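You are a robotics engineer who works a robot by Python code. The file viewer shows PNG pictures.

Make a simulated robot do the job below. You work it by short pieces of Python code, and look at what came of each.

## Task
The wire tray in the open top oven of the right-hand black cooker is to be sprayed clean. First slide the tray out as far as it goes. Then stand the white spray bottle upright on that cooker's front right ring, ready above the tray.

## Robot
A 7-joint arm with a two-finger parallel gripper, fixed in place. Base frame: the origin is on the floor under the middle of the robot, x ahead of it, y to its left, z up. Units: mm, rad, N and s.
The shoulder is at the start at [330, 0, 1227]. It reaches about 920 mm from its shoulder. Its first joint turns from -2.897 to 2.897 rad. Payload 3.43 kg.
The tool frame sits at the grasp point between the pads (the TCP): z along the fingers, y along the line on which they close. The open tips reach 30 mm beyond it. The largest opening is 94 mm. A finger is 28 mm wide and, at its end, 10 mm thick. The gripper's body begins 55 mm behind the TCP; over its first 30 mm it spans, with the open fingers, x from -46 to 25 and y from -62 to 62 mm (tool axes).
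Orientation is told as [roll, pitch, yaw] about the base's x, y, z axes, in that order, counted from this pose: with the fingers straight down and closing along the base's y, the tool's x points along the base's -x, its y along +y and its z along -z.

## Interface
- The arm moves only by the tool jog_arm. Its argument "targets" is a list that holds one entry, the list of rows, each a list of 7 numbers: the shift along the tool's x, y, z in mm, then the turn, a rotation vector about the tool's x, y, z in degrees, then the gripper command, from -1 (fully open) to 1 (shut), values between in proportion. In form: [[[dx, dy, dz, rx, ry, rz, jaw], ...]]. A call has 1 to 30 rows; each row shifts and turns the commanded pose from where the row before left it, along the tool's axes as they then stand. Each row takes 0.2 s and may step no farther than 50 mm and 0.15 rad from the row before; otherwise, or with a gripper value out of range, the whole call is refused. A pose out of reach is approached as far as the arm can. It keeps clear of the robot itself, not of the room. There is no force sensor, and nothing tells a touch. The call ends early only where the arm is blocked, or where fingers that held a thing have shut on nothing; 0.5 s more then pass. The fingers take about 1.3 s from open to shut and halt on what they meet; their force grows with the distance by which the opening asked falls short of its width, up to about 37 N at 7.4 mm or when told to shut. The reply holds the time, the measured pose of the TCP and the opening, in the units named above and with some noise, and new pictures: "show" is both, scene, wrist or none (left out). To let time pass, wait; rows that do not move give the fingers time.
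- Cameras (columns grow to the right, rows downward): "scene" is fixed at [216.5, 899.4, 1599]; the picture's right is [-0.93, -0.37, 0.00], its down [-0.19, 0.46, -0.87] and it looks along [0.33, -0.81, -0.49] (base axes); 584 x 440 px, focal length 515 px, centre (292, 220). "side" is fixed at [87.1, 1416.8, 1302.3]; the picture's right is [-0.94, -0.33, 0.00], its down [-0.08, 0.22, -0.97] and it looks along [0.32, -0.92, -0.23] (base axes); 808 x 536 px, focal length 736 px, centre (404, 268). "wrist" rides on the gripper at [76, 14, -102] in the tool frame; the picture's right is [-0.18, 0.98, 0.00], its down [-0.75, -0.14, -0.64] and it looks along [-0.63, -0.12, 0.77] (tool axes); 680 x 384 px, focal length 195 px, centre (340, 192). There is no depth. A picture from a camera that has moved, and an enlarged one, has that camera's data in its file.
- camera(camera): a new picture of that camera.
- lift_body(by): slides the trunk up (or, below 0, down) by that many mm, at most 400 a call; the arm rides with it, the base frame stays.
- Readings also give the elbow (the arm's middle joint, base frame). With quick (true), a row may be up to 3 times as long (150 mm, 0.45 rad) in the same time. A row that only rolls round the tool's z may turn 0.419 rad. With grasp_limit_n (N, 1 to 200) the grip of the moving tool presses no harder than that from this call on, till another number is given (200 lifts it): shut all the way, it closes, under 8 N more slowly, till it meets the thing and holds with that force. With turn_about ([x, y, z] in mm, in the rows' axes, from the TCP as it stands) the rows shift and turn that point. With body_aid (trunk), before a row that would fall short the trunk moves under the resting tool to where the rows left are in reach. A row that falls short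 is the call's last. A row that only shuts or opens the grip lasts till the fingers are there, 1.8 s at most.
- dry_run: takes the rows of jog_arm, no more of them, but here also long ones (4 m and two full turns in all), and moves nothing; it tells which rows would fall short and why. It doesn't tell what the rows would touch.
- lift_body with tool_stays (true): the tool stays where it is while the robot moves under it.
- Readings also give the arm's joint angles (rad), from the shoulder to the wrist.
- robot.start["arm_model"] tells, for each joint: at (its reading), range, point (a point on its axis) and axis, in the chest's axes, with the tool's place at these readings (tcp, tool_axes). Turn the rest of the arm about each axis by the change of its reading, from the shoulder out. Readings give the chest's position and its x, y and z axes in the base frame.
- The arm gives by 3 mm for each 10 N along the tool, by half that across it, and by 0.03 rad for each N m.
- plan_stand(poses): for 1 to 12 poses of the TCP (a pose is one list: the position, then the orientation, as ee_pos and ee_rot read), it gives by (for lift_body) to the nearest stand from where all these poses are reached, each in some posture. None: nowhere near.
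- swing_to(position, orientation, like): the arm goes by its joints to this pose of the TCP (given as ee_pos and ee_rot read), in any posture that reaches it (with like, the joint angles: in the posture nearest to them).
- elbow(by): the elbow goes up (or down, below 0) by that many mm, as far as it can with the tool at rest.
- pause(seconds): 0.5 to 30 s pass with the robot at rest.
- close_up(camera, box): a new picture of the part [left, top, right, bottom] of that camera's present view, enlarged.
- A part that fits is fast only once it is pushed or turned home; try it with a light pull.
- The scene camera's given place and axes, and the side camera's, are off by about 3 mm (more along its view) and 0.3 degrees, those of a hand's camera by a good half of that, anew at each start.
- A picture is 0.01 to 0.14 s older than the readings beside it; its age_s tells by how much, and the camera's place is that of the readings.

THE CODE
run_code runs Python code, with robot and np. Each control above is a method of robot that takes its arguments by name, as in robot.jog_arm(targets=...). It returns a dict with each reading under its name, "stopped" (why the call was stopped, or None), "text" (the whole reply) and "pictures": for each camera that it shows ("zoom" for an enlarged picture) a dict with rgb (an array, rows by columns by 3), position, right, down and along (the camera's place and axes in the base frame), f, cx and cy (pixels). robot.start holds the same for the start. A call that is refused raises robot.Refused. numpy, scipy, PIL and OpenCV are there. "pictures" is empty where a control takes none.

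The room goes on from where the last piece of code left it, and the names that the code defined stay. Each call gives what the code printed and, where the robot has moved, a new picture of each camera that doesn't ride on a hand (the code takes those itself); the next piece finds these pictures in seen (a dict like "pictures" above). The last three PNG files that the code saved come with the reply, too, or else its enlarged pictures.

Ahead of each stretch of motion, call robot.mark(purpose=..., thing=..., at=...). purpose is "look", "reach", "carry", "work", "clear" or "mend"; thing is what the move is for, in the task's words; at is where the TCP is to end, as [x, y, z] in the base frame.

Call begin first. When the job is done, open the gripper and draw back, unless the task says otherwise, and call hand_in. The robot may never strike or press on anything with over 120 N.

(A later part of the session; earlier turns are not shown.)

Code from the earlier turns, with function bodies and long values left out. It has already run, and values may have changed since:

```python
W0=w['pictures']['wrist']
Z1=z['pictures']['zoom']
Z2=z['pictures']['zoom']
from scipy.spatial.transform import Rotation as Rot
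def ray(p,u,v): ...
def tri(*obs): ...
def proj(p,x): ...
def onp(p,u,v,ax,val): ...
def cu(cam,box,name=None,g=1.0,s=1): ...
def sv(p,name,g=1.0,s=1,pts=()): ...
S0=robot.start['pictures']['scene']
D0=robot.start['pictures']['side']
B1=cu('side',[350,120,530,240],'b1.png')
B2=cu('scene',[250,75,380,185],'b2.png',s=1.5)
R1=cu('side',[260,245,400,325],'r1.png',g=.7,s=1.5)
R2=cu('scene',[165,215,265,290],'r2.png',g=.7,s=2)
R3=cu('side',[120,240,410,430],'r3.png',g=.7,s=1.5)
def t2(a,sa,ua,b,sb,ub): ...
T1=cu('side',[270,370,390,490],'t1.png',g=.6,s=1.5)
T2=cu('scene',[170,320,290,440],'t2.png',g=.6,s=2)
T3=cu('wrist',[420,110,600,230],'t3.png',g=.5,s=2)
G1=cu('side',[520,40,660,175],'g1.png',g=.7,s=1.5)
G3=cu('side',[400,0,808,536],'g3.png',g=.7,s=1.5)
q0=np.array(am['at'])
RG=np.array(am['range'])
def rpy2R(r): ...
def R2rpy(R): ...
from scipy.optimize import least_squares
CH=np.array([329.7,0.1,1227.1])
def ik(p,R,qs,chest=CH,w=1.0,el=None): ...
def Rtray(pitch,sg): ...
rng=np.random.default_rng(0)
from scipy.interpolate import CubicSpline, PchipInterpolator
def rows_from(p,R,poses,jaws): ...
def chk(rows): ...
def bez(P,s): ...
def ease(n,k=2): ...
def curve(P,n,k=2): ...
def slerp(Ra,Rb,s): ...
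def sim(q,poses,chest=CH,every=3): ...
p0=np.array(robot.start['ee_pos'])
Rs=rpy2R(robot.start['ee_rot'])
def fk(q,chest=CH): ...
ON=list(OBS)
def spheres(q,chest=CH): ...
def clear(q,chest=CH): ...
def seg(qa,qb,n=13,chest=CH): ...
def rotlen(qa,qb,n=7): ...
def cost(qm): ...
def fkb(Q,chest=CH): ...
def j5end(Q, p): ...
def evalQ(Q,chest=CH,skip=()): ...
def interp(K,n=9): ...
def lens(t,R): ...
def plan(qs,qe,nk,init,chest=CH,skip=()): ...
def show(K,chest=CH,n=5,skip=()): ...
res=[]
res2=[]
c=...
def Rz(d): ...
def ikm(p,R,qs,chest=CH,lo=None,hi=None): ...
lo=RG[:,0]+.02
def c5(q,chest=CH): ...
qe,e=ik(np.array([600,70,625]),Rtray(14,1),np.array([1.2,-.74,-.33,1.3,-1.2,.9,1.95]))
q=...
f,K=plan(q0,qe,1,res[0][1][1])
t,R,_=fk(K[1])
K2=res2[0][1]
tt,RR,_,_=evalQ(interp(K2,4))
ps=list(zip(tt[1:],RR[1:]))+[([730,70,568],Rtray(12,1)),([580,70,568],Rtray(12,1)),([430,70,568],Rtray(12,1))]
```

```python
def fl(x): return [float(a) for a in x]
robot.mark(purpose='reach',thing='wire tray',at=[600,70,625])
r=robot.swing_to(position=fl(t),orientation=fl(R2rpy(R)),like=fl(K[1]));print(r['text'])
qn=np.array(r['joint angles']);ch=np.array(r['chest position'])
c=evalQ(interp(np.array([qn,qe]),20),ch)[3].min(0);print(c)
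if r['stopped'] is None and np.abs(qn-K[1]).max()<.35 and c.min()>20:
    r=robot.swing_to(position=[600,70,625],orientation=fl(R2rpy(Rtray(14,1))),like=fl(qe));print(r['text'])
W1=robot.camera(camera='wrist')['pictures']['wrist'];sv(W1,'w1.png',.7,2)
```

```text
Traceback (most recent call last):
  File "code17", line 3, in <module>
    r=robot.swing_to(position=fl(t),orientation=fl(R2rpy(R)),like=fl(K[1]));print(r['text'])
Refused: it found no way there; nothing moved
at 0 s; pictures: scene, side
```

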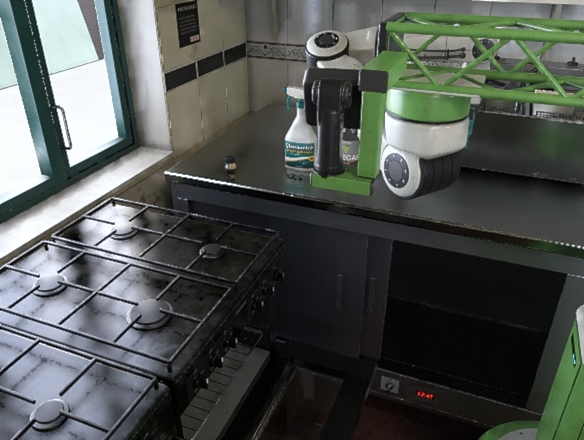

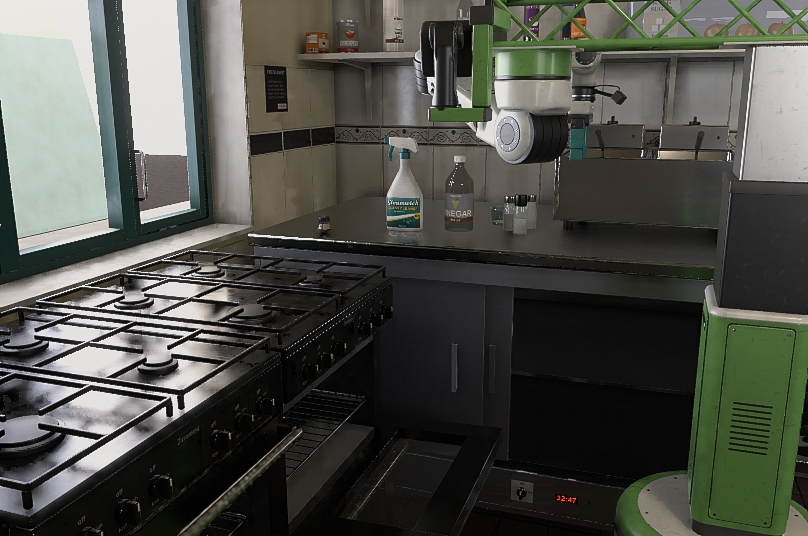

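```python
def spline_poses(K,chest=CH,step=42,turn=.135,k=1,pend=None,Rend=None,pstart=None):
    d=np.r_[0,np.cumsum(np.linalg.norm(np.diff(K,axis=0),axis=1))]
    cs=CubicSpline(d,K,bc_type='natural');ss=np.linspace(0,d[-1],600);Q=cs(ss);t,R,p=fkb(Q,chest)
    m=np.maximum(np.linalg.norm(np.diff(t,axis=0),axis=1)/step,np.linalg.norm((R[1:]-R[:-1]).reshape(-1,9),axis=1)/np.sqrt(2)/turn)
    M=np.r_[0,np.cumsum(m)];n=int(np.ceil(M[-1]))+k
    E=ease(n,k);Q=cs(np.interp(E*M[-1],M,ss));t1,R1_,p=fkb(Q,chest)
    if pend is not None: t1=t1+np.outer(E**3,np.array(pend)-t1[-1])
    if pstart is not None: t1=t1+np.outer((1-E)**3,np.array(pstart)-t[0])
    return list(zip(t1,R1_)),Q
PA,QA=spline_poses(K2,pend=[600,70,625],pstart=p0)
rowsA=rows_from(p0,Rs,PA,-1);chk(rowsA)
print(dict(zip(ON,evalQ(QA)[3].min(0).round().tolist())))
tail=[([730,70,568],Rtray(12,1)),([430,70,568],Rtray(12,1))]
print(robot.dry_run(targets=[rowsA[:30]])['text'])
print(robot.dry_run(targets=[rows_from(p0,Rs,PA[:23]+PA[25:-1:3]+PA[-1:]+tail,-1)])['text'])
for i in range(0,len(PA),2): print(i,PA[i][0].round(),QA[i].round(2))
```

```text
n 38 max step 40.6 max turn 0.132
{'counter': 66.0, 'fryer': 113.0, 'shakers': 150.0, 'vinegar': 176.0, 'bottle': 221.0, 'cooker': 61.0, 'knobs': 71.0, 'door': 19.0, 'column': 104.0}
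would fall short: row 24, 25, 26, 27, 28, 29, 30 (row 24: joint 3 at its end (1 is at the shoulder); short by 13.0 mm and 0.07 rad; another posture of the arm reaches the last pose; with body_aid the robot looks for a place from which the rows are in reach)
would fall short: row 24, 25, 26, 27, 28, 29, 30 (row 24: joint 3 at its end (1 is at the shoulder); short by 68.0 mm and 0.332 rad; another posture of the arm reaches the last pose; with body_aid the robot looks for a place from which the rows are in reach)
0 [ 282. -378. 1172.] [0.62 1.79 1.19 2.31 1.13 1.63 0.16]
2 [ 290. -370. 1160.] [0.56 1.47 1.04 2.37 1.18 1.69 0.22]
4 [ 302. -364. 1150.] [0.5  1.17 0.91 2.41 1.22 1.73 0.29]
6 [ 313. -357. 1140.] [0.47 0.89 0.79 2.43 1.23 1.75 0.39]
8 [ 322. -350. 1128.] [0.45 0.63 0.68 2.44 1.21 1.75 0.5 ]
10 [ 330. -341. 1115.] [0.44 0.39 0.57 2.44 1.17 1.74 0.61]
12 [ 338. -330. 1101.] [0.44 0.17 0.45 2.42 1.11 1.71 0.73]
14 [ 348. -316. 1085.] [ 0.46 -0.03  0.33  2.38  1.03  1.67  0.85]
16 [ 360. -299. 1065.] [ 0.49 -0.2   0.22  2.33  0.93  1.62  0.97]
18 [ 374. -279. 1041.] [ 0.52 -0.35  0.11  2.26  0.8   1.56  1.09]
20 [ 389. -257. 1012.] [ 0.56 -0.48  0.04  2.17  0.66  1.5   1.21]
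22 [ 406. -232.  978.] [ 0.61 -0.57 -0.02  2.06  0.49  1.44  1.32]
24 [ 424. -203.  939.] [ 0.66 -0.65 -0.06  1.95  0.31  1.39  1.43]
26 [ 444. -170.  895.] [ 0.73 -0.71 -0.09  1.83  0.11  1.33  1.54]
28 [ 465. -132.  848.] [ 0.8  -0.75 -0.11  1.72 -0.12  1.27  1.64]
30 [488. -90. 796.] [ 0.9  -0.77 -0.13  1.6  -0.38  1.22  1.74]
32 [516. -42. 742.] [ 1.01 -0.78 -0.15  1.49 -0.67  1.16  1.84]
34 [550.   8. 688.] [ 1.16 -0.78 -0.19  1.39 -0.99  1.1   1.94]
36 [590.  58. 638.] [ 1.33 -0.77 -0.24  1.29 -1.34  1.04  2.04]
at 0 s; pictures: scene, side
```

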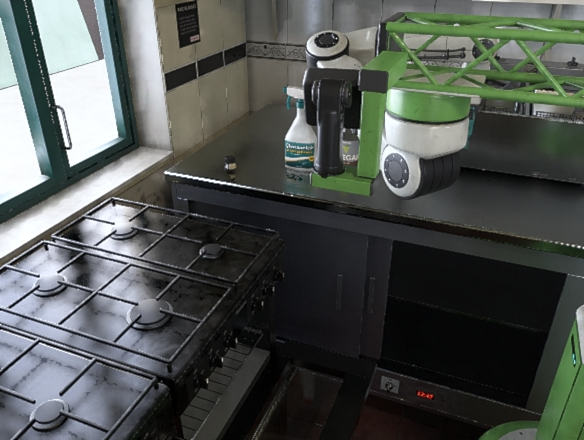

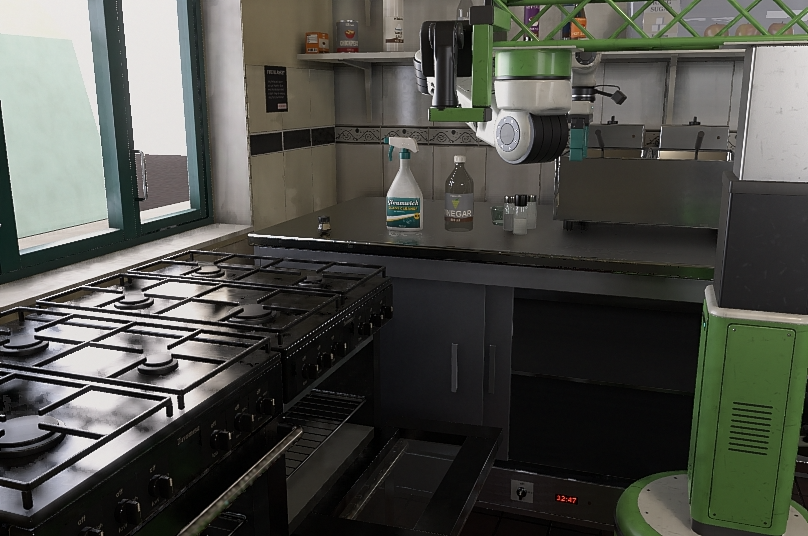

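```python
for qm in (QA[17],QA[18],QA[20],np.array([.3,-.4,.25,2.25,.75,1.6,1.1]),np.array([.25,-.4,.25,2.2,.6,1.7,1.1])):
    Kx=np.array([q0,qm,K2[-1]]);t_,R_,p_,c=evalQ(interp(Kx,20));print(qm.round(2),np.round(lens(t_,R_),2),c[:21].min(0).round(),c[21:].min(0).round(),fk(qm)[2][3].round())
```

```text
[ 0.5  -0.28  0.16  2.3   0.87  1.59  1.03] [892.6   5.3] [ 62. 111. 148. 134. 197.  75.  90. 264. 198.] [ 63. 216. 175. 249. 301.  59.  39.  19. 170.] [268.  27. 861.]
[ 0.52 -0.35  0.11  2.26  0.8   1.56  1.09] [897.09   5.28] [ 54. 111. 142. 128. 193.  77.  91. 264. 177.] [ 66. 230. 183. 255. 309.  58.  38.  19. 162.] [247.  43. 866.]
[ 0.56 -0.48  0.04  2.17  0.66  1.5   1.21] [911.27   5.27] [ 32. 111. 124. 114. 188.  80.  95. 264. 143.] [ 79. 262. 207. 259. 324.  58.  37.  19. 142.] [213.  72. 880.]
[ 0.3  -0.4   0.25  2.25  0.75  1.6   1.1 ] [852.22   5.28] [ 57. 111. 149. 130. 186.  64.  79. 265. 151.] [ 73. 246. 196. 255. 319.  65.  46.  19. 137.] [221.  24. 872.]
[ 0.25 -0.4   0.25  2.2   0.6   1.7   1.1 ] [848.29   5.35] [ 56. 111. 148. 126. 179.  61.  77. 264. 150.] [ 89. 278. 228. 276. 332.  64.  44.  19. 134.] [220.  19. 872.]
at 0 s; pictures: none, as the robot has not moved
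```

```python
qm=np.array([.3,-.4,.25,2.23,.7,1.62,1.1]);t,R,_=fk(qm)
print(evalQ(interp(np.array([q0,qm]),20))[3].min(0))
robot.mark(purpose='reach',thing='wire tray',at=[600,70,625])
try:
    r=robot.swing_to(position=fl(t),orientation=fl(R2rpy(R)),like=fl(qm));print(r['text'])
    W1=robot.camera(camera='wrist')['pictures']['wrist'];sv(W1,'w1.png',.7,2)
except robot.Refused as e: print(e)
```

```text
[ 53.506 110.798 146.115 127.04  184.523  63.771  79.319 264.518 150.696]
it found no way there; nothing moved
at 0 s; pictures: scene, side
```

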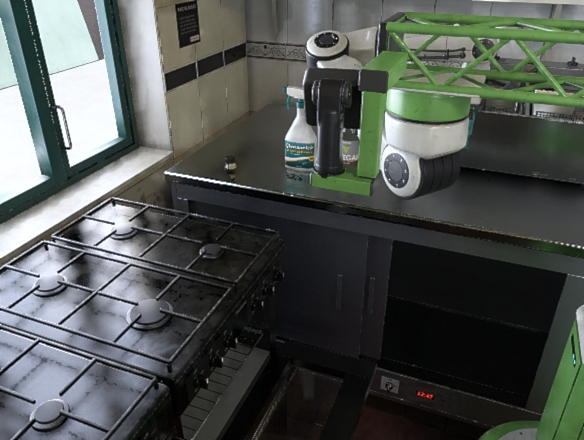

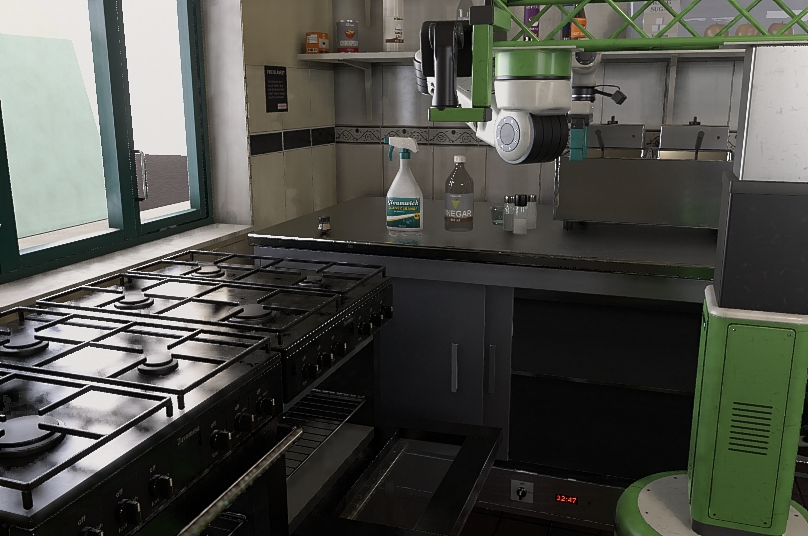

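```python
print('fryer top corner',tri((W0,228/2,499/2),(G1,425/1.5,693/1.5)))
print('fryer bottom corner',tri((W0,382/2,351/2),(G3,831/1.5,330/1.5)))
print('shaker',tri((W0,380/2,440/2),(G3,781/1.5,293/1.5)))
print('counter edge',[onp(W0,u/2,v/2,2,900) for u,v in[(648,0),(718,435)]],[onp(S0,u,v,2,900) for u,v in [(300,196),(450,226)]])
def test(K,verbose=False):
    PA,QA=spline_poses(K,pend=[600,70,625],pstart=p0,turn=.147,step=46)
    a=robot.dry_run(targets=[rows_from(p0,Rs,PA[:25]+PA[28:-1:4][:2]+PA[-1:]+tail,-1)])['text']
    return a,PA,QA
for d3 in (0,-.2,-.4,-.6,.2):
  for d1 in (0,.3):
    Kx=K2.copy();w=np.array([0,.6,1,1,.6,.3,0]);Kx[:,2]+=d3*w;Kx[:,0]+=(-d3-d1*.5)*w
    a,PA,QA=test(Kx);t_,R_,_,c=evalQ(QA);print(d3,d1,len(PA),np.round(lens(t_,R_),2),c.min(0).round(),a[:28],a[a.find('('):][:40])
```

```text
fryer top corner (array([ 367.7, -706.8, 1126.9]), [4.1, 4.1])
fryer bottom corner (array([ 376.8, -721.8,  940.4]), [3.1, 3.1])
shaker (array([ 471. , -754.6,  995.3]), [11.1, 11.1])
counter edge [array([ 169.5, -384.1,  900. ]), array([ 620. , -390.8,  900. ])] [array([ 707.9, -382. ,  900. ]), array([ 269.8, -367.4,  900. ])]
0 0 35 [789.     4.78] [ 66. 114. 150. 177. 221.  62.  72.  19. 104.] would fall short: row 22, 23 (row 22: joint 3 at its end (1 is at the
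0 0.3 34 [805.78   4.71] [ 80. 113. 137. 185. 216.  49.  70.  19.  91.] every row is in reach h
-0.2 0 35 [824.63   4.79] [ 70. 113. 152. 176. 217.  70.  58.  19. 126.] every row is in reach h
-0.2 0.3 34 [828.71   4.7 ] [ 84. 113. 149. 186. 216.  64.  59.  19. 111.] every row is in reach h
-0.4 0 35 [907.37   4.83] [ 72. 113. 151. 173. 205.  61.  45.  19. 151.] every row is in reach h
-0.4 0.3 34 [899.59   4.73] [ 88. 113. 151. 187. 214.  61.  45.  19. 135.] every row is in reach h
-0.6 0 35 [997.84   4.89] [ 64. 113. 153. 170. 198.  52.  33.  19. 177.] every row is in reach h
-0.6 0.3 35 [985.27   4.79] [ 81. 113. 152. 189. 204.  53.  33.  19. 160.] every row is in reach h
0.2 0 35 [792.12   4.82] [ 60. 114. 127. 177. 221.  47.  67.  19.  86.] would fall short: row 23, 24 (row 23: joint 3 at its end (1 is at the
0.2 0.3 35 [803.54   4.77] [ 73. 114. 117. 183. 216.  38.  61.  19.  76.] would fall short: row 23, 24 (row 23: joint 3 at its end (1 is at the
at 0 s; pictures: scene, side
```

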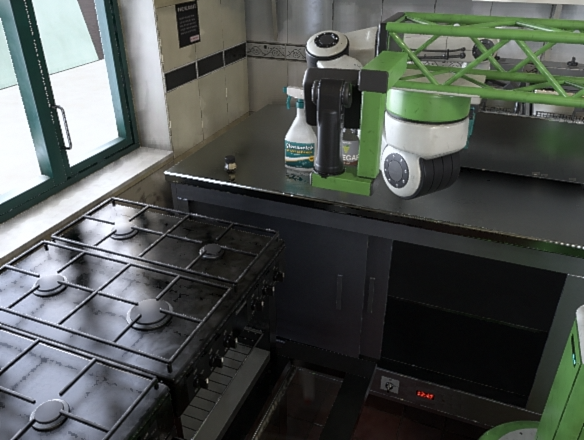

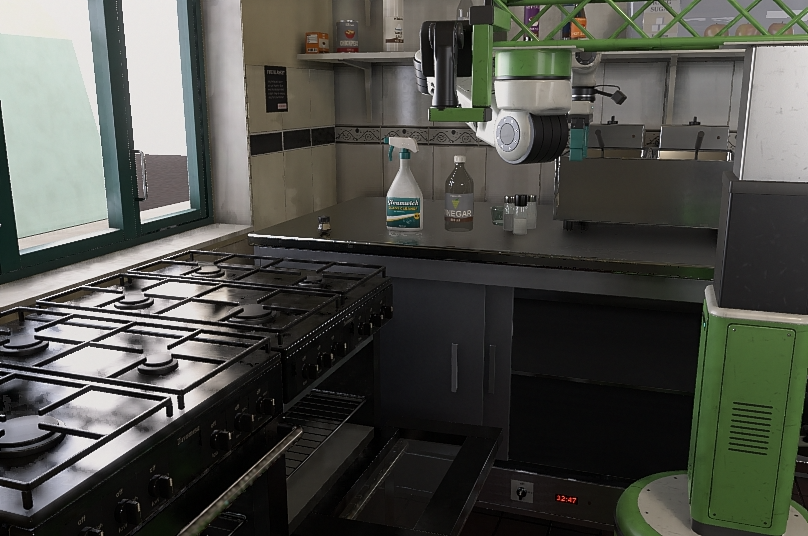

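```python
d3,d1=-.2,.3
Kx=K2.copy();Kx[:,2]+=d3*w;Kx[:,0]+=(-d3-d1*.5)*w
a,PA,QA=test(Kx)
def jaw(wd): return 1-2*wd/94.
rowsA=rows_from(p0,Rs,PA,[-1]*20+[jaw(50)]*(len(PA)-20));chk(rowsA)
d=robot.dry_run(targets=[rowsA[:30]]);print(d['text'])
if 'every row' in d['text']:
    robot.mark(purpose='reach',thing='wire tray',at=[715,70,572])
    r=robot.jog_arm(targets=[rowsA[:30]]);print(r['text']);print(PA[29][0],QA[29])
    W1=robot.camera(camera='wrist')['pictures']['wrist'];sv(W1,'w1.png',.6,2)
```

```text
n 34 max step 42.8 max turn 0.145
would fall short: row 22, 23, 24, 25, 26, 27, 28 (row 22: joint 3 at its end (1 is at the shoulder); short by 27.0 mm and 0.14 rad; another posture of the arm reaches the last pose; with body_aid the robot looks for a place from which the rows are in reach)
at 0 s; pictures: scene, side
```

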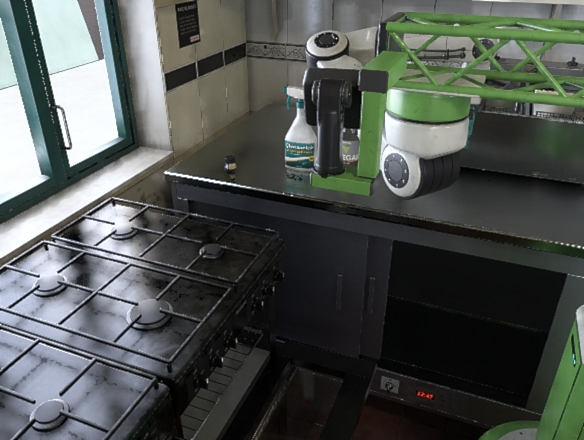

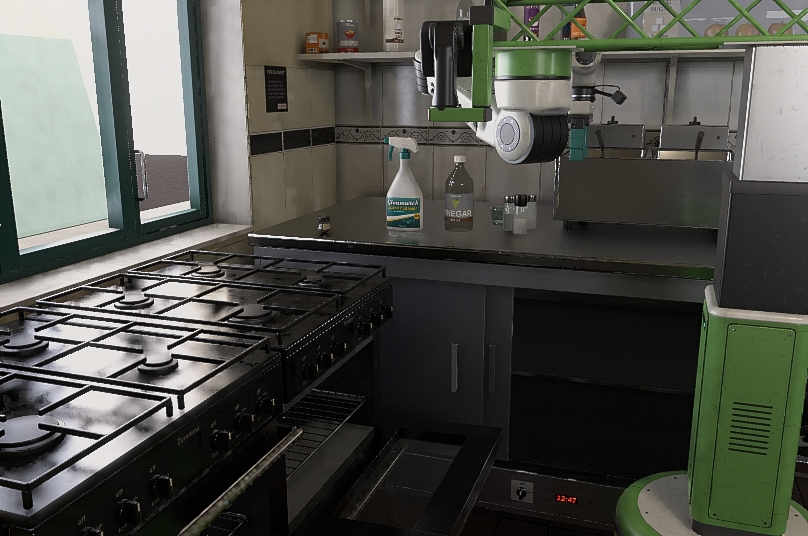

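```python
print(a)
for d3,d1 in [(0,.3),(-.2,0),(-.2,.3),(-.4,0),(-.4,.3),(-.6,0),(-.6,.3),(-.2,.6),(0,.6),(.2,.6),(-.2,-.3),(0,-.3)]:
    Kx=K2.copy();Kx[:,2]+=d3*w;Kx[:,0]+=(-d3-d1*.5)*w
    a,PA,QA=test(Kx)
    print(d3,d1,len(PA),a[:200]);print('     ',robot.dry_run(targets=[rows_from(p0,Rs,PA,-1)[:30]])['text'][:150])
```

```text
every row is in reach
0 0.3 34 every row is in reach
      every row is in reach
-0.2 0 35 every row is in reach
      every row is in reach
-0.2 0.3 34 every row is in reach
      every row is in reach
-0.4 0 35 every row is in reach
      every row is in reach
-0.4 0.3 34 every row is in reach
      every row is in reach
-0.6 0 35 every row is in reach
      every row is in reach
-0.6 0.3 35 every row is in reach
      every row is in reach
-0.2 0.6 34 every row is in reach
      every row is in reach
0 0.6 34 every row is in reach
      every row is in reach
0.2 0.6 35 would fall short: row 23, 24, 25, 26, 27, 28, 29, 30 (row 23: joint 3 at its end (1 is at the shoulder); short by 13.0 mm and 0.07 rad; another posture of the arm reaches the last pose; with body_aid 
      would fall short: row 23, 24, 25, 26, 27, 28, 29, 30 (row 23: joint 3 at its end (1 is at the shoulder); short by 13.0 mm and 0.07 rad; another postur
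-0.2 -0.3 35 every row is in reach
      every row is in reach
0 -0.3 35 would fall short: row 22, 23, 24, 25, 26, 27, 28, 29, 30 (row 22: joint 3 at its end (1 is at the shoulder); short by 16.0 mm and 0.087 rad; another posture of the arm reaches the last pose; with body
      would fall short: row 22, 23, 24, 25, 26, 27, 28, 29 (row 22: joint 3 at its end (1 is at the shoulder); short by 16.0 mm and 0.087 rad; another postu
at 0 s; pictures: scene, side
```

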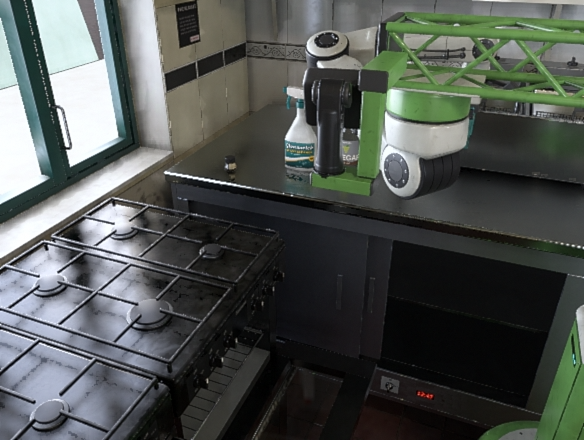

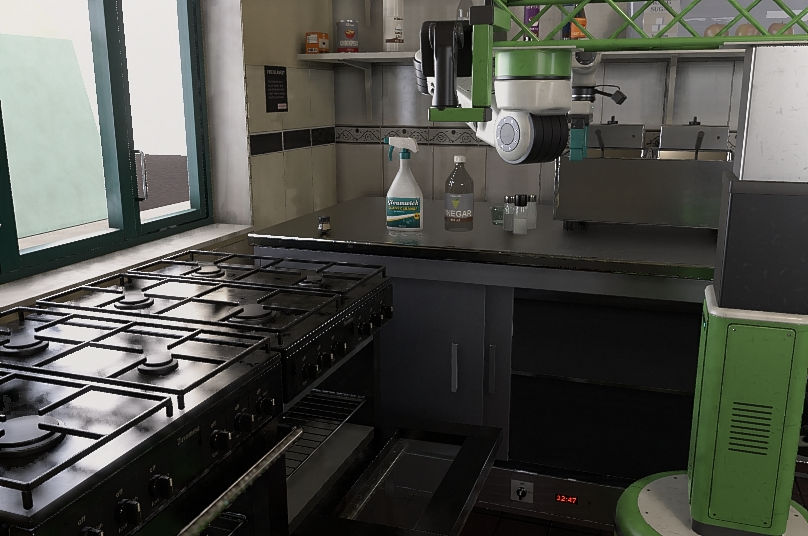

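```python
for d3,d1 in [(-.2,.3),(-.3,.3),(-.4,.3),(-.2,.6),(-.3,.5)]:
    Kx=K2.copy();Kx[:,2]+=d3*w;Kx[:,0]+=(-d3-d1*.5)*w
    PA,QA=spline_poses(Kx,pend=[600,70,625],pstart=p0,turn=.147,step=46);out=[]
    for jw in ([-1]*40,[-1]*20+[jaw(50)]*20,[-1]*26+[jaw(50)]*20):
        out.append([robot.dry_run(targets=[rows_from(p0,Rs,PA,jw)[:30]])['text'][:5] for k in range(3)])
    pert=[robot.dry_run(targets=[rows_from(p0+rng.normal(0,3,3),Rs,PA,-1)[:30]])['text'][:5] for k in range(6)]
    t_,R_,_,c=evalQ(QA);print(d3,d1,out,pert,np.round(lens(t_,R_),2),c.min(0).round())
```

```text
-0.2 0.3 [['every', 'every', 'every'], ['would', 'would', 'would'], ['every', 'every', 'every']] ['every', 'every', 'every', 'every', 'every', 'every'] [828.71   4.7 ] [ 84. 113. 149. 186. 216.  64.  59.  19. 111.]
-0.3 0.3 [['every', 'every', 'every'], ['would', 'would', 'would'], ['every', 'every', 'every']] ['every', 'every', 'every', 'every', 'every', 'every'] [860.62   4.71] [ 86. 113. 151. 187. 215.  66.  52.  19. 123.]
-0.4 0.3 [['every', 'every', 'every'], ['every', 'every', 'every'], ['every', 'every', 'every']] ['every', 'every', 'every', 'every', 'every', 'every'] [899.59   4.73] [ 88. 113. 151. 187. 214.  61.  45.  19. 135.]
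-0.2 0.6 [['every', 'every', 'every'], ['would', 'would', 'would'], ['every', 'every', 'every']] ['every', 'every', 'every', 'every', 'every', 'every'] [853.22   4.64] [103. 112. 157. 182. 222.  50.  60.  19.  98.]
-0.3 0.5 [['every', 'every', 'every'], ['would', 'would', 'would'], ['every', 'every', 'every']] ['every', 'every', 'every', 'every', 'every', 'every'] [867.9    4.66] [ 98. 112. 156. 182. 218.  61.  52.  19. 113.]
at 0 s; pictures: scene, side
```

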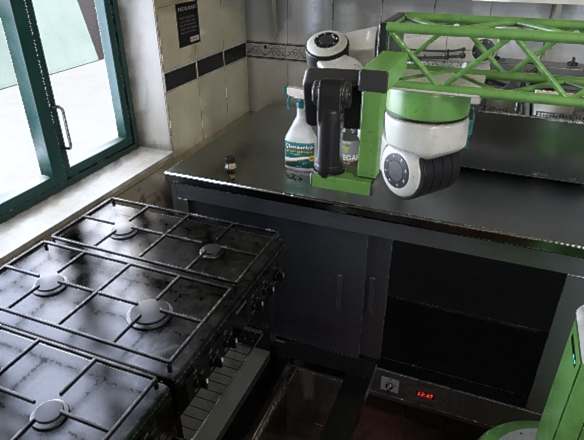

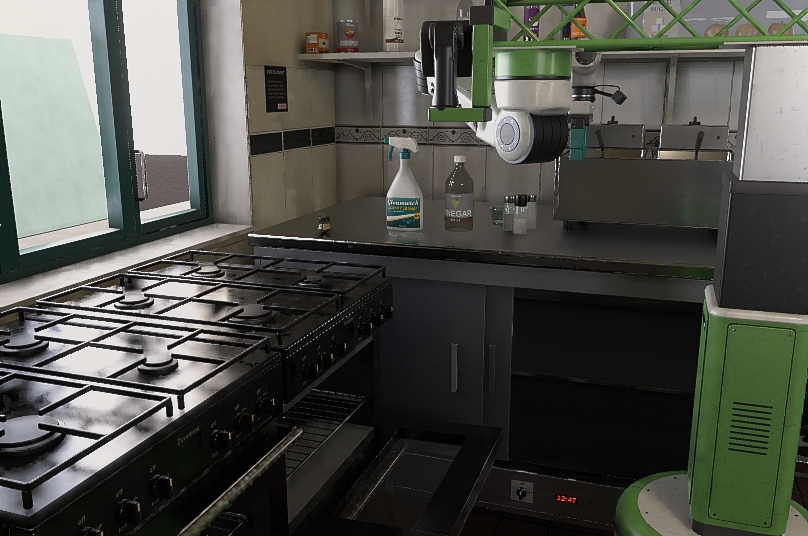

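```python
d3,d1=-.25,.3
Kx=K2.copy();Kx[:,2]+=d3*w;Kx[:,0]+=(-d3-d1*.5)*w
PA,QA=spline_poses(Kx,pend=[600,70,625],pstart=p0,turn=.147,step=46)
rowsA=rows_from(p0,Rs,PA,-1);chk(rowsA)
d=robot.dry_run(targets=[rowsA[:30]]);print(d['text'])
if 'every row' in d['text']:
    robot.mark(purpose='reach',thing='wire tray',at=[715,70,572])
    r=robot.jog_arm(targets=[rowsA[:30]]);print(r['text']);print(PA[29][0],R2rpy(PA[29][1]),QA[29])
    W1=robot.camera(camera='wrist')['pictures']['wrist'];sv(W1,'w1.png',.6,2)
```

```text
n 34 max step 41.9 max turn 0.145
every row is in reach
clock: 7.2
ee_pos: [545.2, -11.8, 733.7]
ee_rot: [1.767, -0.032, -1.832]
width: 94.1
joint angles: [-0.323, -0.726, -0.197, 1.803, 0.812, 1.025, 0.707]
elbow: [117.4, -63.4, 927.4]
joints allow a turn about the tool's z of: [2.443, -5.061]
trunk travel left (down, up): [-422.0, 188.0]
chest position: [329.5, 0.3, 1227.1]
chest axes: [[1.0, 0.0, 0.0], [0.0, 1.0, 0.0], [0.0, 0.0, 1.0]]
[546.307 -11.571 732.436] [ 1.768 -0.032 -1.827] [ 1.08  -0.783 -0.229  1.458 -0.765  1.143  1.87 ]
at 7 s; pictures: scene, side, w1.png
```

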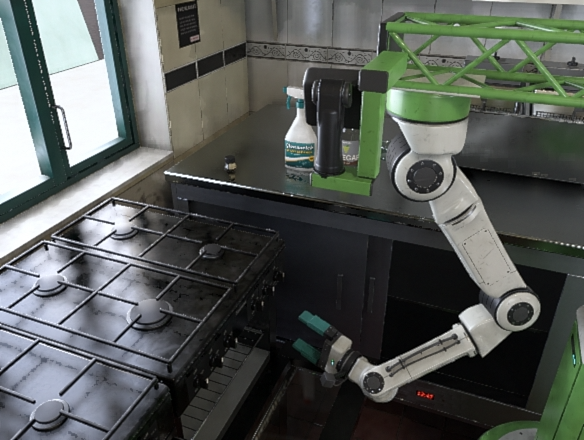

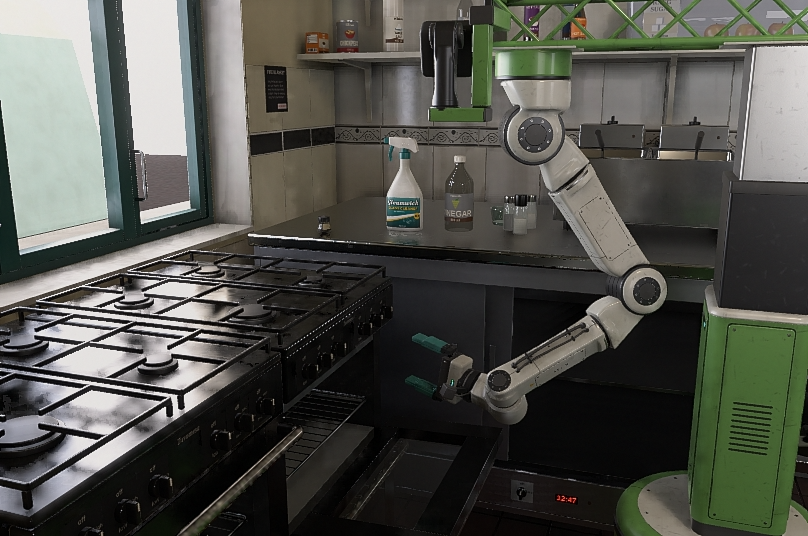

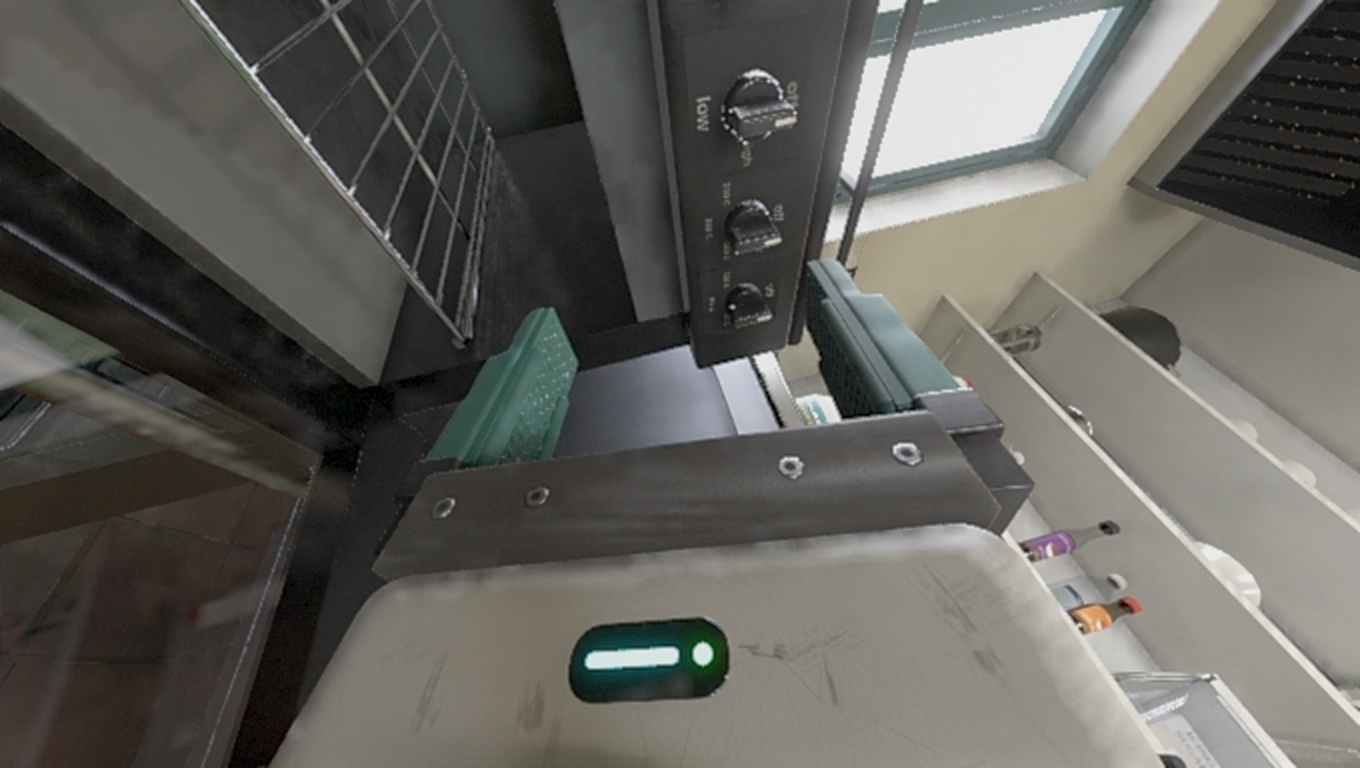

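```python
qn=np.array(r['joint angles']);print(c5(qn),fk(qn)[2][5],fk(qn)[0])
U1=cu('wrist',[90,0,290,210],'u1.png',g=.55,s=2.5)
U2=cu('wrist',[320,20,440,200],'u2.png',g=.55,s=2.5)
U3=cu('side',[390,310,560,440],'u3.png',g=.6,s=1.5)
sv(U3,'u3.png',.6,1.5,[c5(qn),fk(qn)[2][5],r['ee_pos']]+[np.array(r['ee_pos'])+rpy2R(r['ee_rot'])@np.array([14,s*47,30]) for s in(1,-1)])
st1=r
```

```text
[352.578  83.39  740.837] [350.679  38.958 693.844] [545.196 -11.751 734.05 ]
at 7 s; pictures: u1.png, u2.png, u3.png
```

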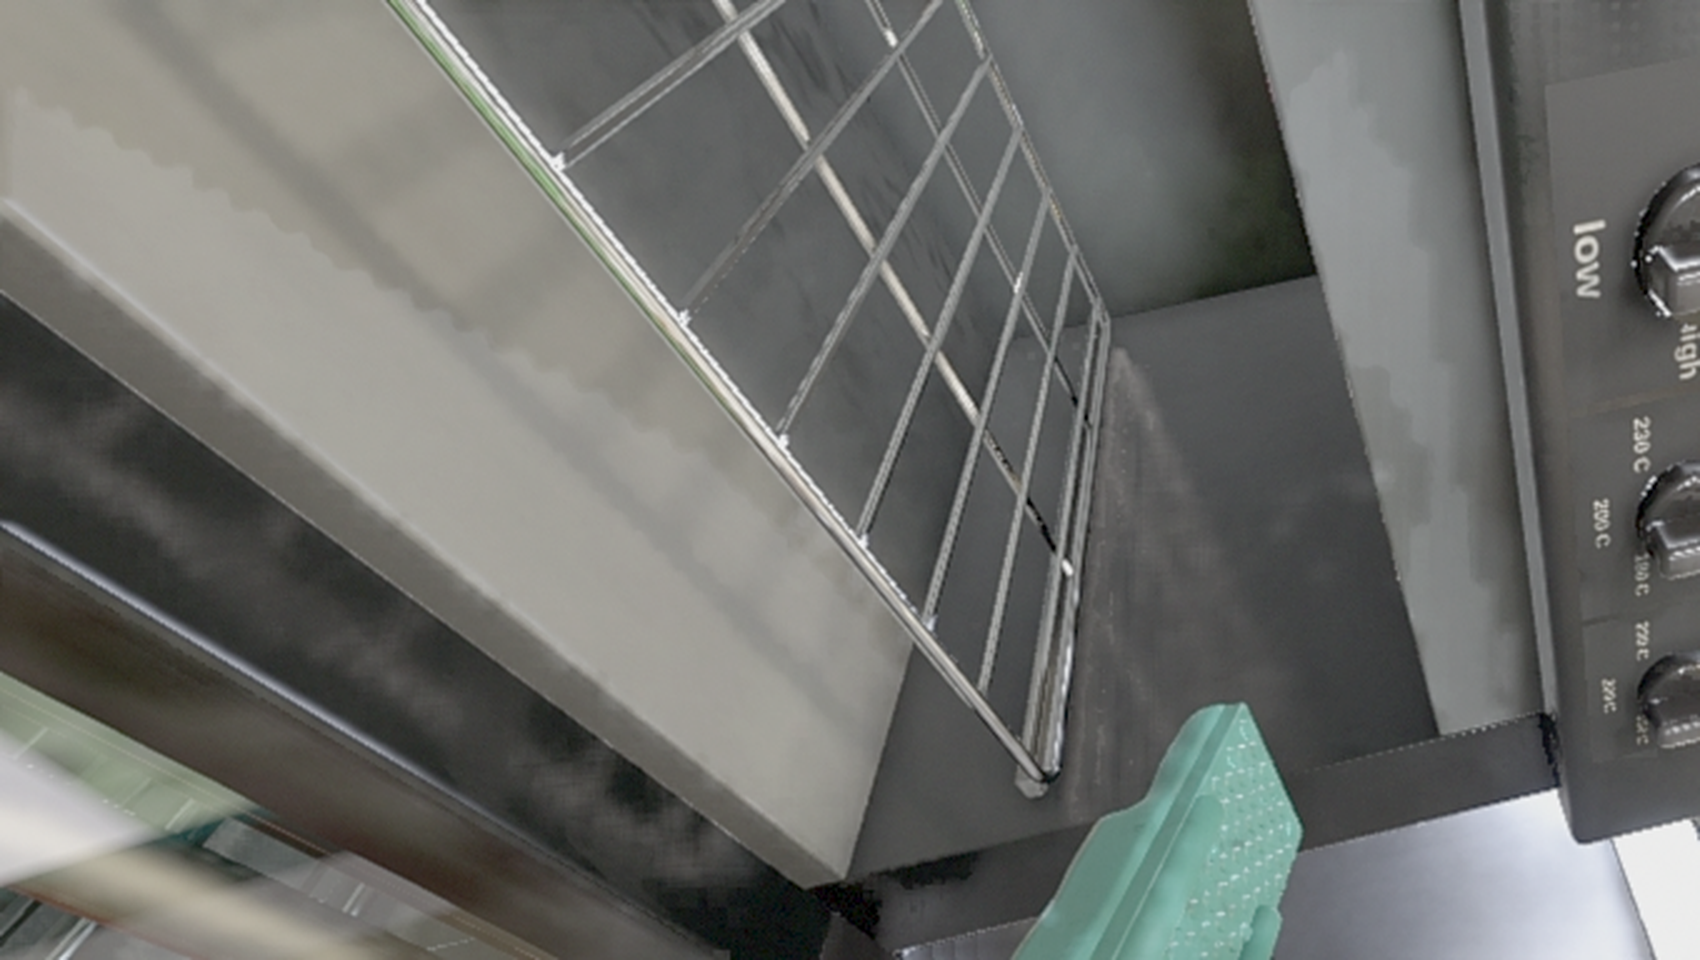

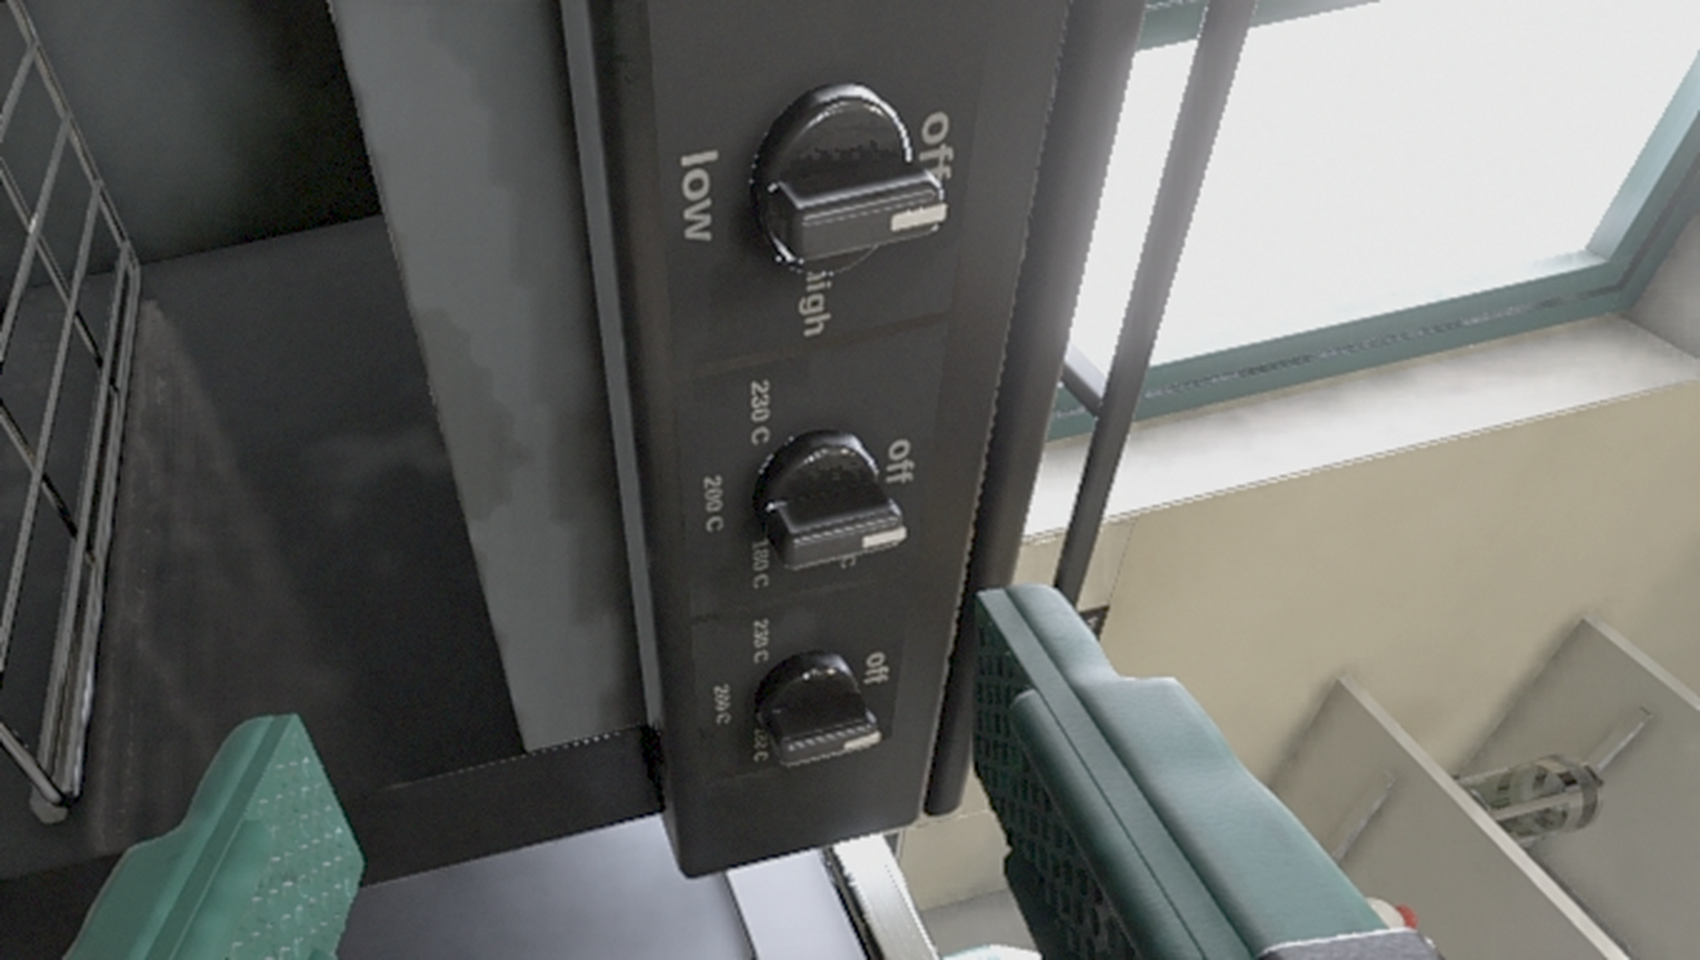

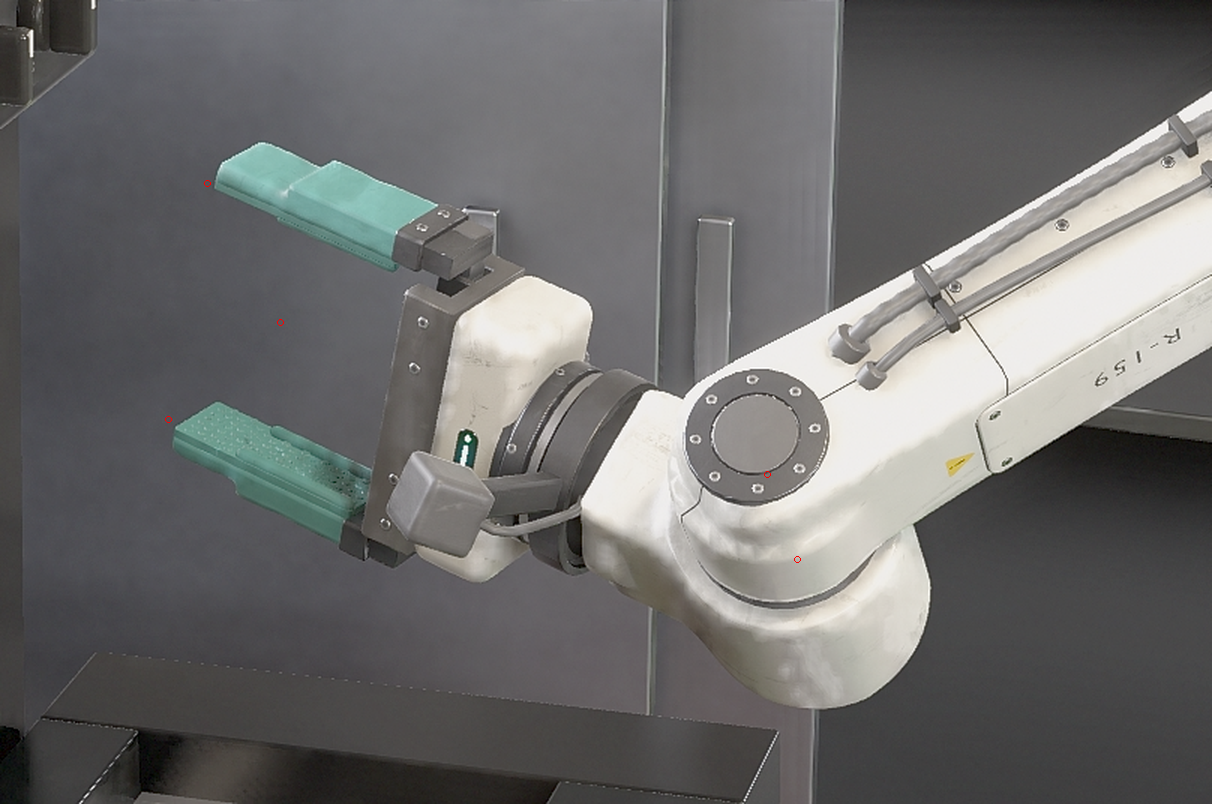

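```python
U4=cu('scene',[230,255,350,375],'u4.png',g=.6,s=2.5)
sv(U4,'u4.png',.6,2.5,[np.array(r['ee_pos'])+rpy2R(r['ee_rot'])@np.array([14,s*47,30]) for s in(1,-1)])
print([proj(U2,np.array(r['ee_pos'])+rpy2R(r['ee_rot'])@np.array([14,s*47,30]))*2.5 for s in(1,-1)])
```

```text
[array([971.549, 594.922]), array([298.714, 712.422])]
at 7 s; pictures: u4.png
```

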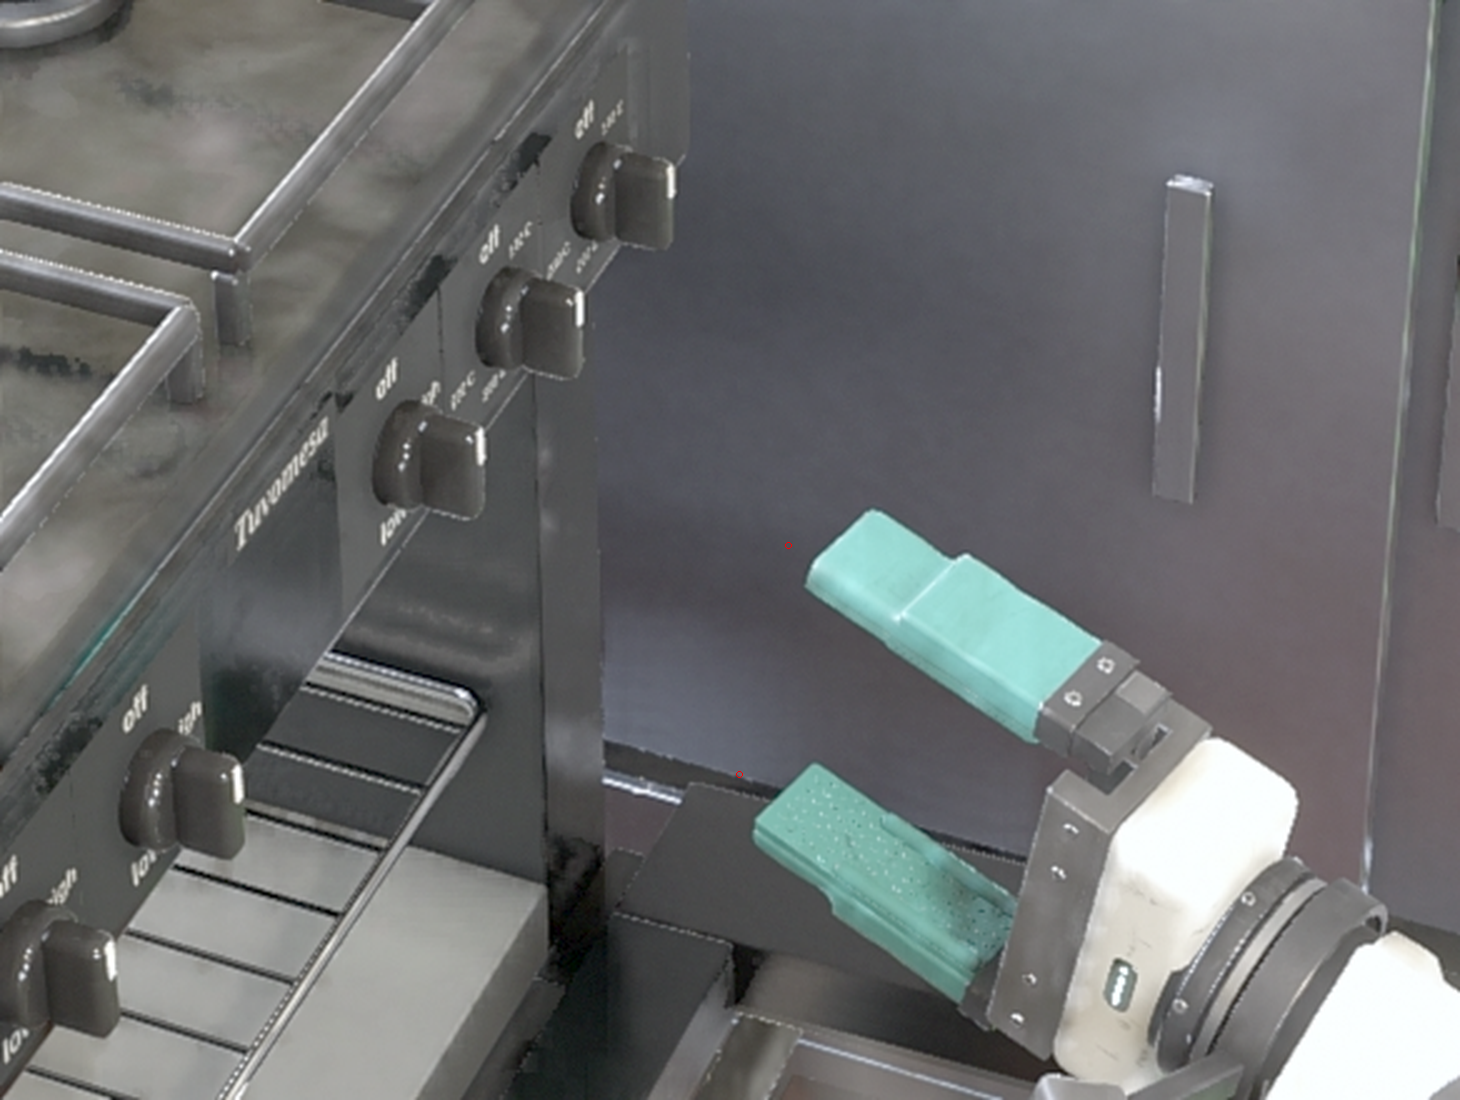

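```python
def camof(p):
    if np.allclose(p['position'],S0['position'],atol=1): return 0
    if np.allclose(p['position'],D0['position'],atol=1): return 1
    return 2
CC=np.zeros((3,6))
def cor(p,C=None):
    c=(CC if C is None else C)[camof(p)];M=np.c_[p['right'],p['down'],p['along']];M2=M@Rot.from_rotvec(c[3:]).as_matrix()
    q=dict(p);q.update(position=p['position']+M@c[:3],right=M2[:,0],down=M2[:,1],along=M2[:,2]);return q
def O(p,s,u,v): return (p,u/s,v/s)
F={}
for n,u2,r1,u4 in [('k1',(918,217),(963,752),(481,446)),('k2',(882,537),(1056,679),(579,307)),('k3',(860,741),(1143,612),(671,178)),('o1',(935,147),(863,688),(386,381)),('o2',(899,461),(959,615),(489,246)),('o3',(876,669),(1049,550),(584,121))]:
    F[n]=[O(U2,2.5,*u2),O(R1,1.5,*r1),O(U4,2.5,*u4)]
F['floor']=[O(U1,2.5,845,878),O(T1,1.5,899,382),O(U4,2.5,546,887)]
F['kL']=[O(T3,2,1148,415),O(T2,2,418,446),O(R3,1.5,826,537)]
F['kL2']=[O(T3,2,994,435),O(T2,2,529,291),O(R3,1.5,886,492)]
F['kL3']=[O(T3,2,845,455),O(T2,2,631,150),O(R3,1.5,942,448)]
F['gc']=[O(T3,2,775,660),O(U4,2.5,190,305),O(R1,1.5,680,484)]
wa=[(839,198),(808,230),(773,264),(739,298),(706,332),(671,367),(635,404)];wb=[(815,108),(783,157),(751,205),(716,256),(683,309),(645,366),(606,424)]
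wc=[(1026,762),(980,700),(925,630),(856,545),(775,446),(675,325),(546,169)]
for i in range(7): F['w%d'%(i+1)]=[O(T1,1.5,*wa[i]),O(T2,2,*wb[i]),O(U1,2.5,*wc[i])]
for n,a_,b_ in [('pb',(349,288),(433,315)),('pf',(545,307),(659,369)),('pr',(495,274),(610,281)),('pl',(398,324),(476,410)),('cap',(452,346),(552,395))]: F[n]=[O(R1,1.5,*a_),O(R2,2,*b_)]
for n,a_,b_ in [('nozzle',(157,80),(247,76)),('trig',(184,183),(279,202)),('750',(235,474),(339,549)),('NEW',(301,429),(418,502))]: F[n]=[O(B1,1,*a_),O(B2,1.5,*b_)]
F['door']=[O(Z1,1,723,256),O(Z2,1,576,252),O(W0,2,788,177)]
F['doorw']=[O(T1,1.5,1070,391),O(T2,2,1026,279),O(W1,2,322,453)]
tp=lambda r,o: np.array(r['ee_pos'])+rpy2R(r['ee_rot'])@np.array(o,float)
KN=[(tp(st1,[14,47,30]),[O(U3,1.5,215,190),O(U4,2.5,806,585),O(U2,2.5,977,591)]),(tp(st1,[14,-47,30]),[O(U3,1.5,174,427),O(U4,2.5,755,819),O(U2,2.5,298,714)]),(tp(st1,[-14,-47,30]),[O(U3,1.5,218,401),O(U4,2.5,815,763),O(U2,2.5,366,861)])]
def ba():
    global CC,X
    names=list(F);X0=np.array([tri(*F[n])[0] for n in names])
    def f(x):
        C=x[:18].reshape(3,6)*[1,1,1,.001,.001,.001];P=x[18:].reshape(-1,3);out=[]
        cache={}
        for pt,obs in list(zip(P,[F[n] for n in names]))+KN:
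            for p,u,v in obs:
                if id(p) not in cache: cache[id(p)]=cor(p,C)
                c=cache[id(p)];dist=(pt-c['position'])@c['along'];mm=dist/c['f']
                sig=np.hypot(.6,mm*.7) if camof(p)<2 else np.hypot(.5+.002*dist,mm*.7)
                out+=list((proj(c,pt)-[u,v])*mm/sig)
        out+=list((C/np.array([[3,3,5,.005,.005,.005]]*2+[[1.7,1.7,2.5,.003,.003,.003]])).ravel())
        return np.array(out)
    s=least_squares(f,np.r_[np.zeros(18),X0.ravel()],loss='soft_l1')
    CC=s.x[:18].reshape(3,6)*[1,1,1,.001,.001,.001];X=dict(zip(names,s.x[18:].reshape(-1,3)))
    print(CC*[1,1,1,57.3,57.3,57.3],np.sqrt(np.mean(s.fun**2)),np.abs(s.fun).max())
ba()
for n in X: print(n,X[n].round(1))
print('tray back',onp(cor(U1),1100/2.5,305/2.5,2,X['w1'][2]),'left',onp(cor(T3),733/2,293/2,2,X['w1'][2]))
```

```text
[[-2.377 -1.199  2.93   0.44  -0.082  0.019]
 [-0.932 -0.216  1.354  0.07  -0.044 -0.061]
 [-0.392  0.196  0.172 -0.1    0.114  0.083]] 1.3813660355628912 17.9454324459914
k1 [657.8   6.5 812.6]
k2 [658.2 -58.7 812.6]
k3 [ 658.4 -124.4  812.4]
o1 [684.6   6.8 826.6]
o2 [684.7 -58.  827. ]
o3 [ 684.7 -123.1  827. ]
floor [ 719.6 -156.4  491.4]
kL [657.5 271.2 812.5]
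kL2 [657.8 208.1 811.9]
kL3 [657.6 145.1 812.1]
gc [701.4  77.  895.8]
w1 [ 734.4 -135.   571.1]
w2 [ 733.7 -104.   571.9]
w3 [734.8 -75.6 571. ]
w4 [734.9 -45.3 571.2]
w5 [734.  -15.4 571.6]
w6 [734.   14.3 571.6]
w7 [733.8  44.4 571.6]
pb [864.4 -70.1 897.2]
pf [806.6 -69.2 897.1]
pr [834.7 -97.4 897.3]
pl [835.2 -39.8 897. ]
cap [833.9 -68.4 884.3]
nozzle [ 845.4 -573.8 1176.1]
trig [ 827.5 -573.8 1111.4]
750 [ 785.7 -555.   927.8]
NEW [ 744.3 -565.4  957.8]
door [ 405.5 -208.3  514.4]
doorw [ 646.3 -140.3  506.3]
tray back [1160.5 -137.6  571.1] left [734.9 280.4 571.1]
at 7 s; pictures: none, as the robot has not moved
```

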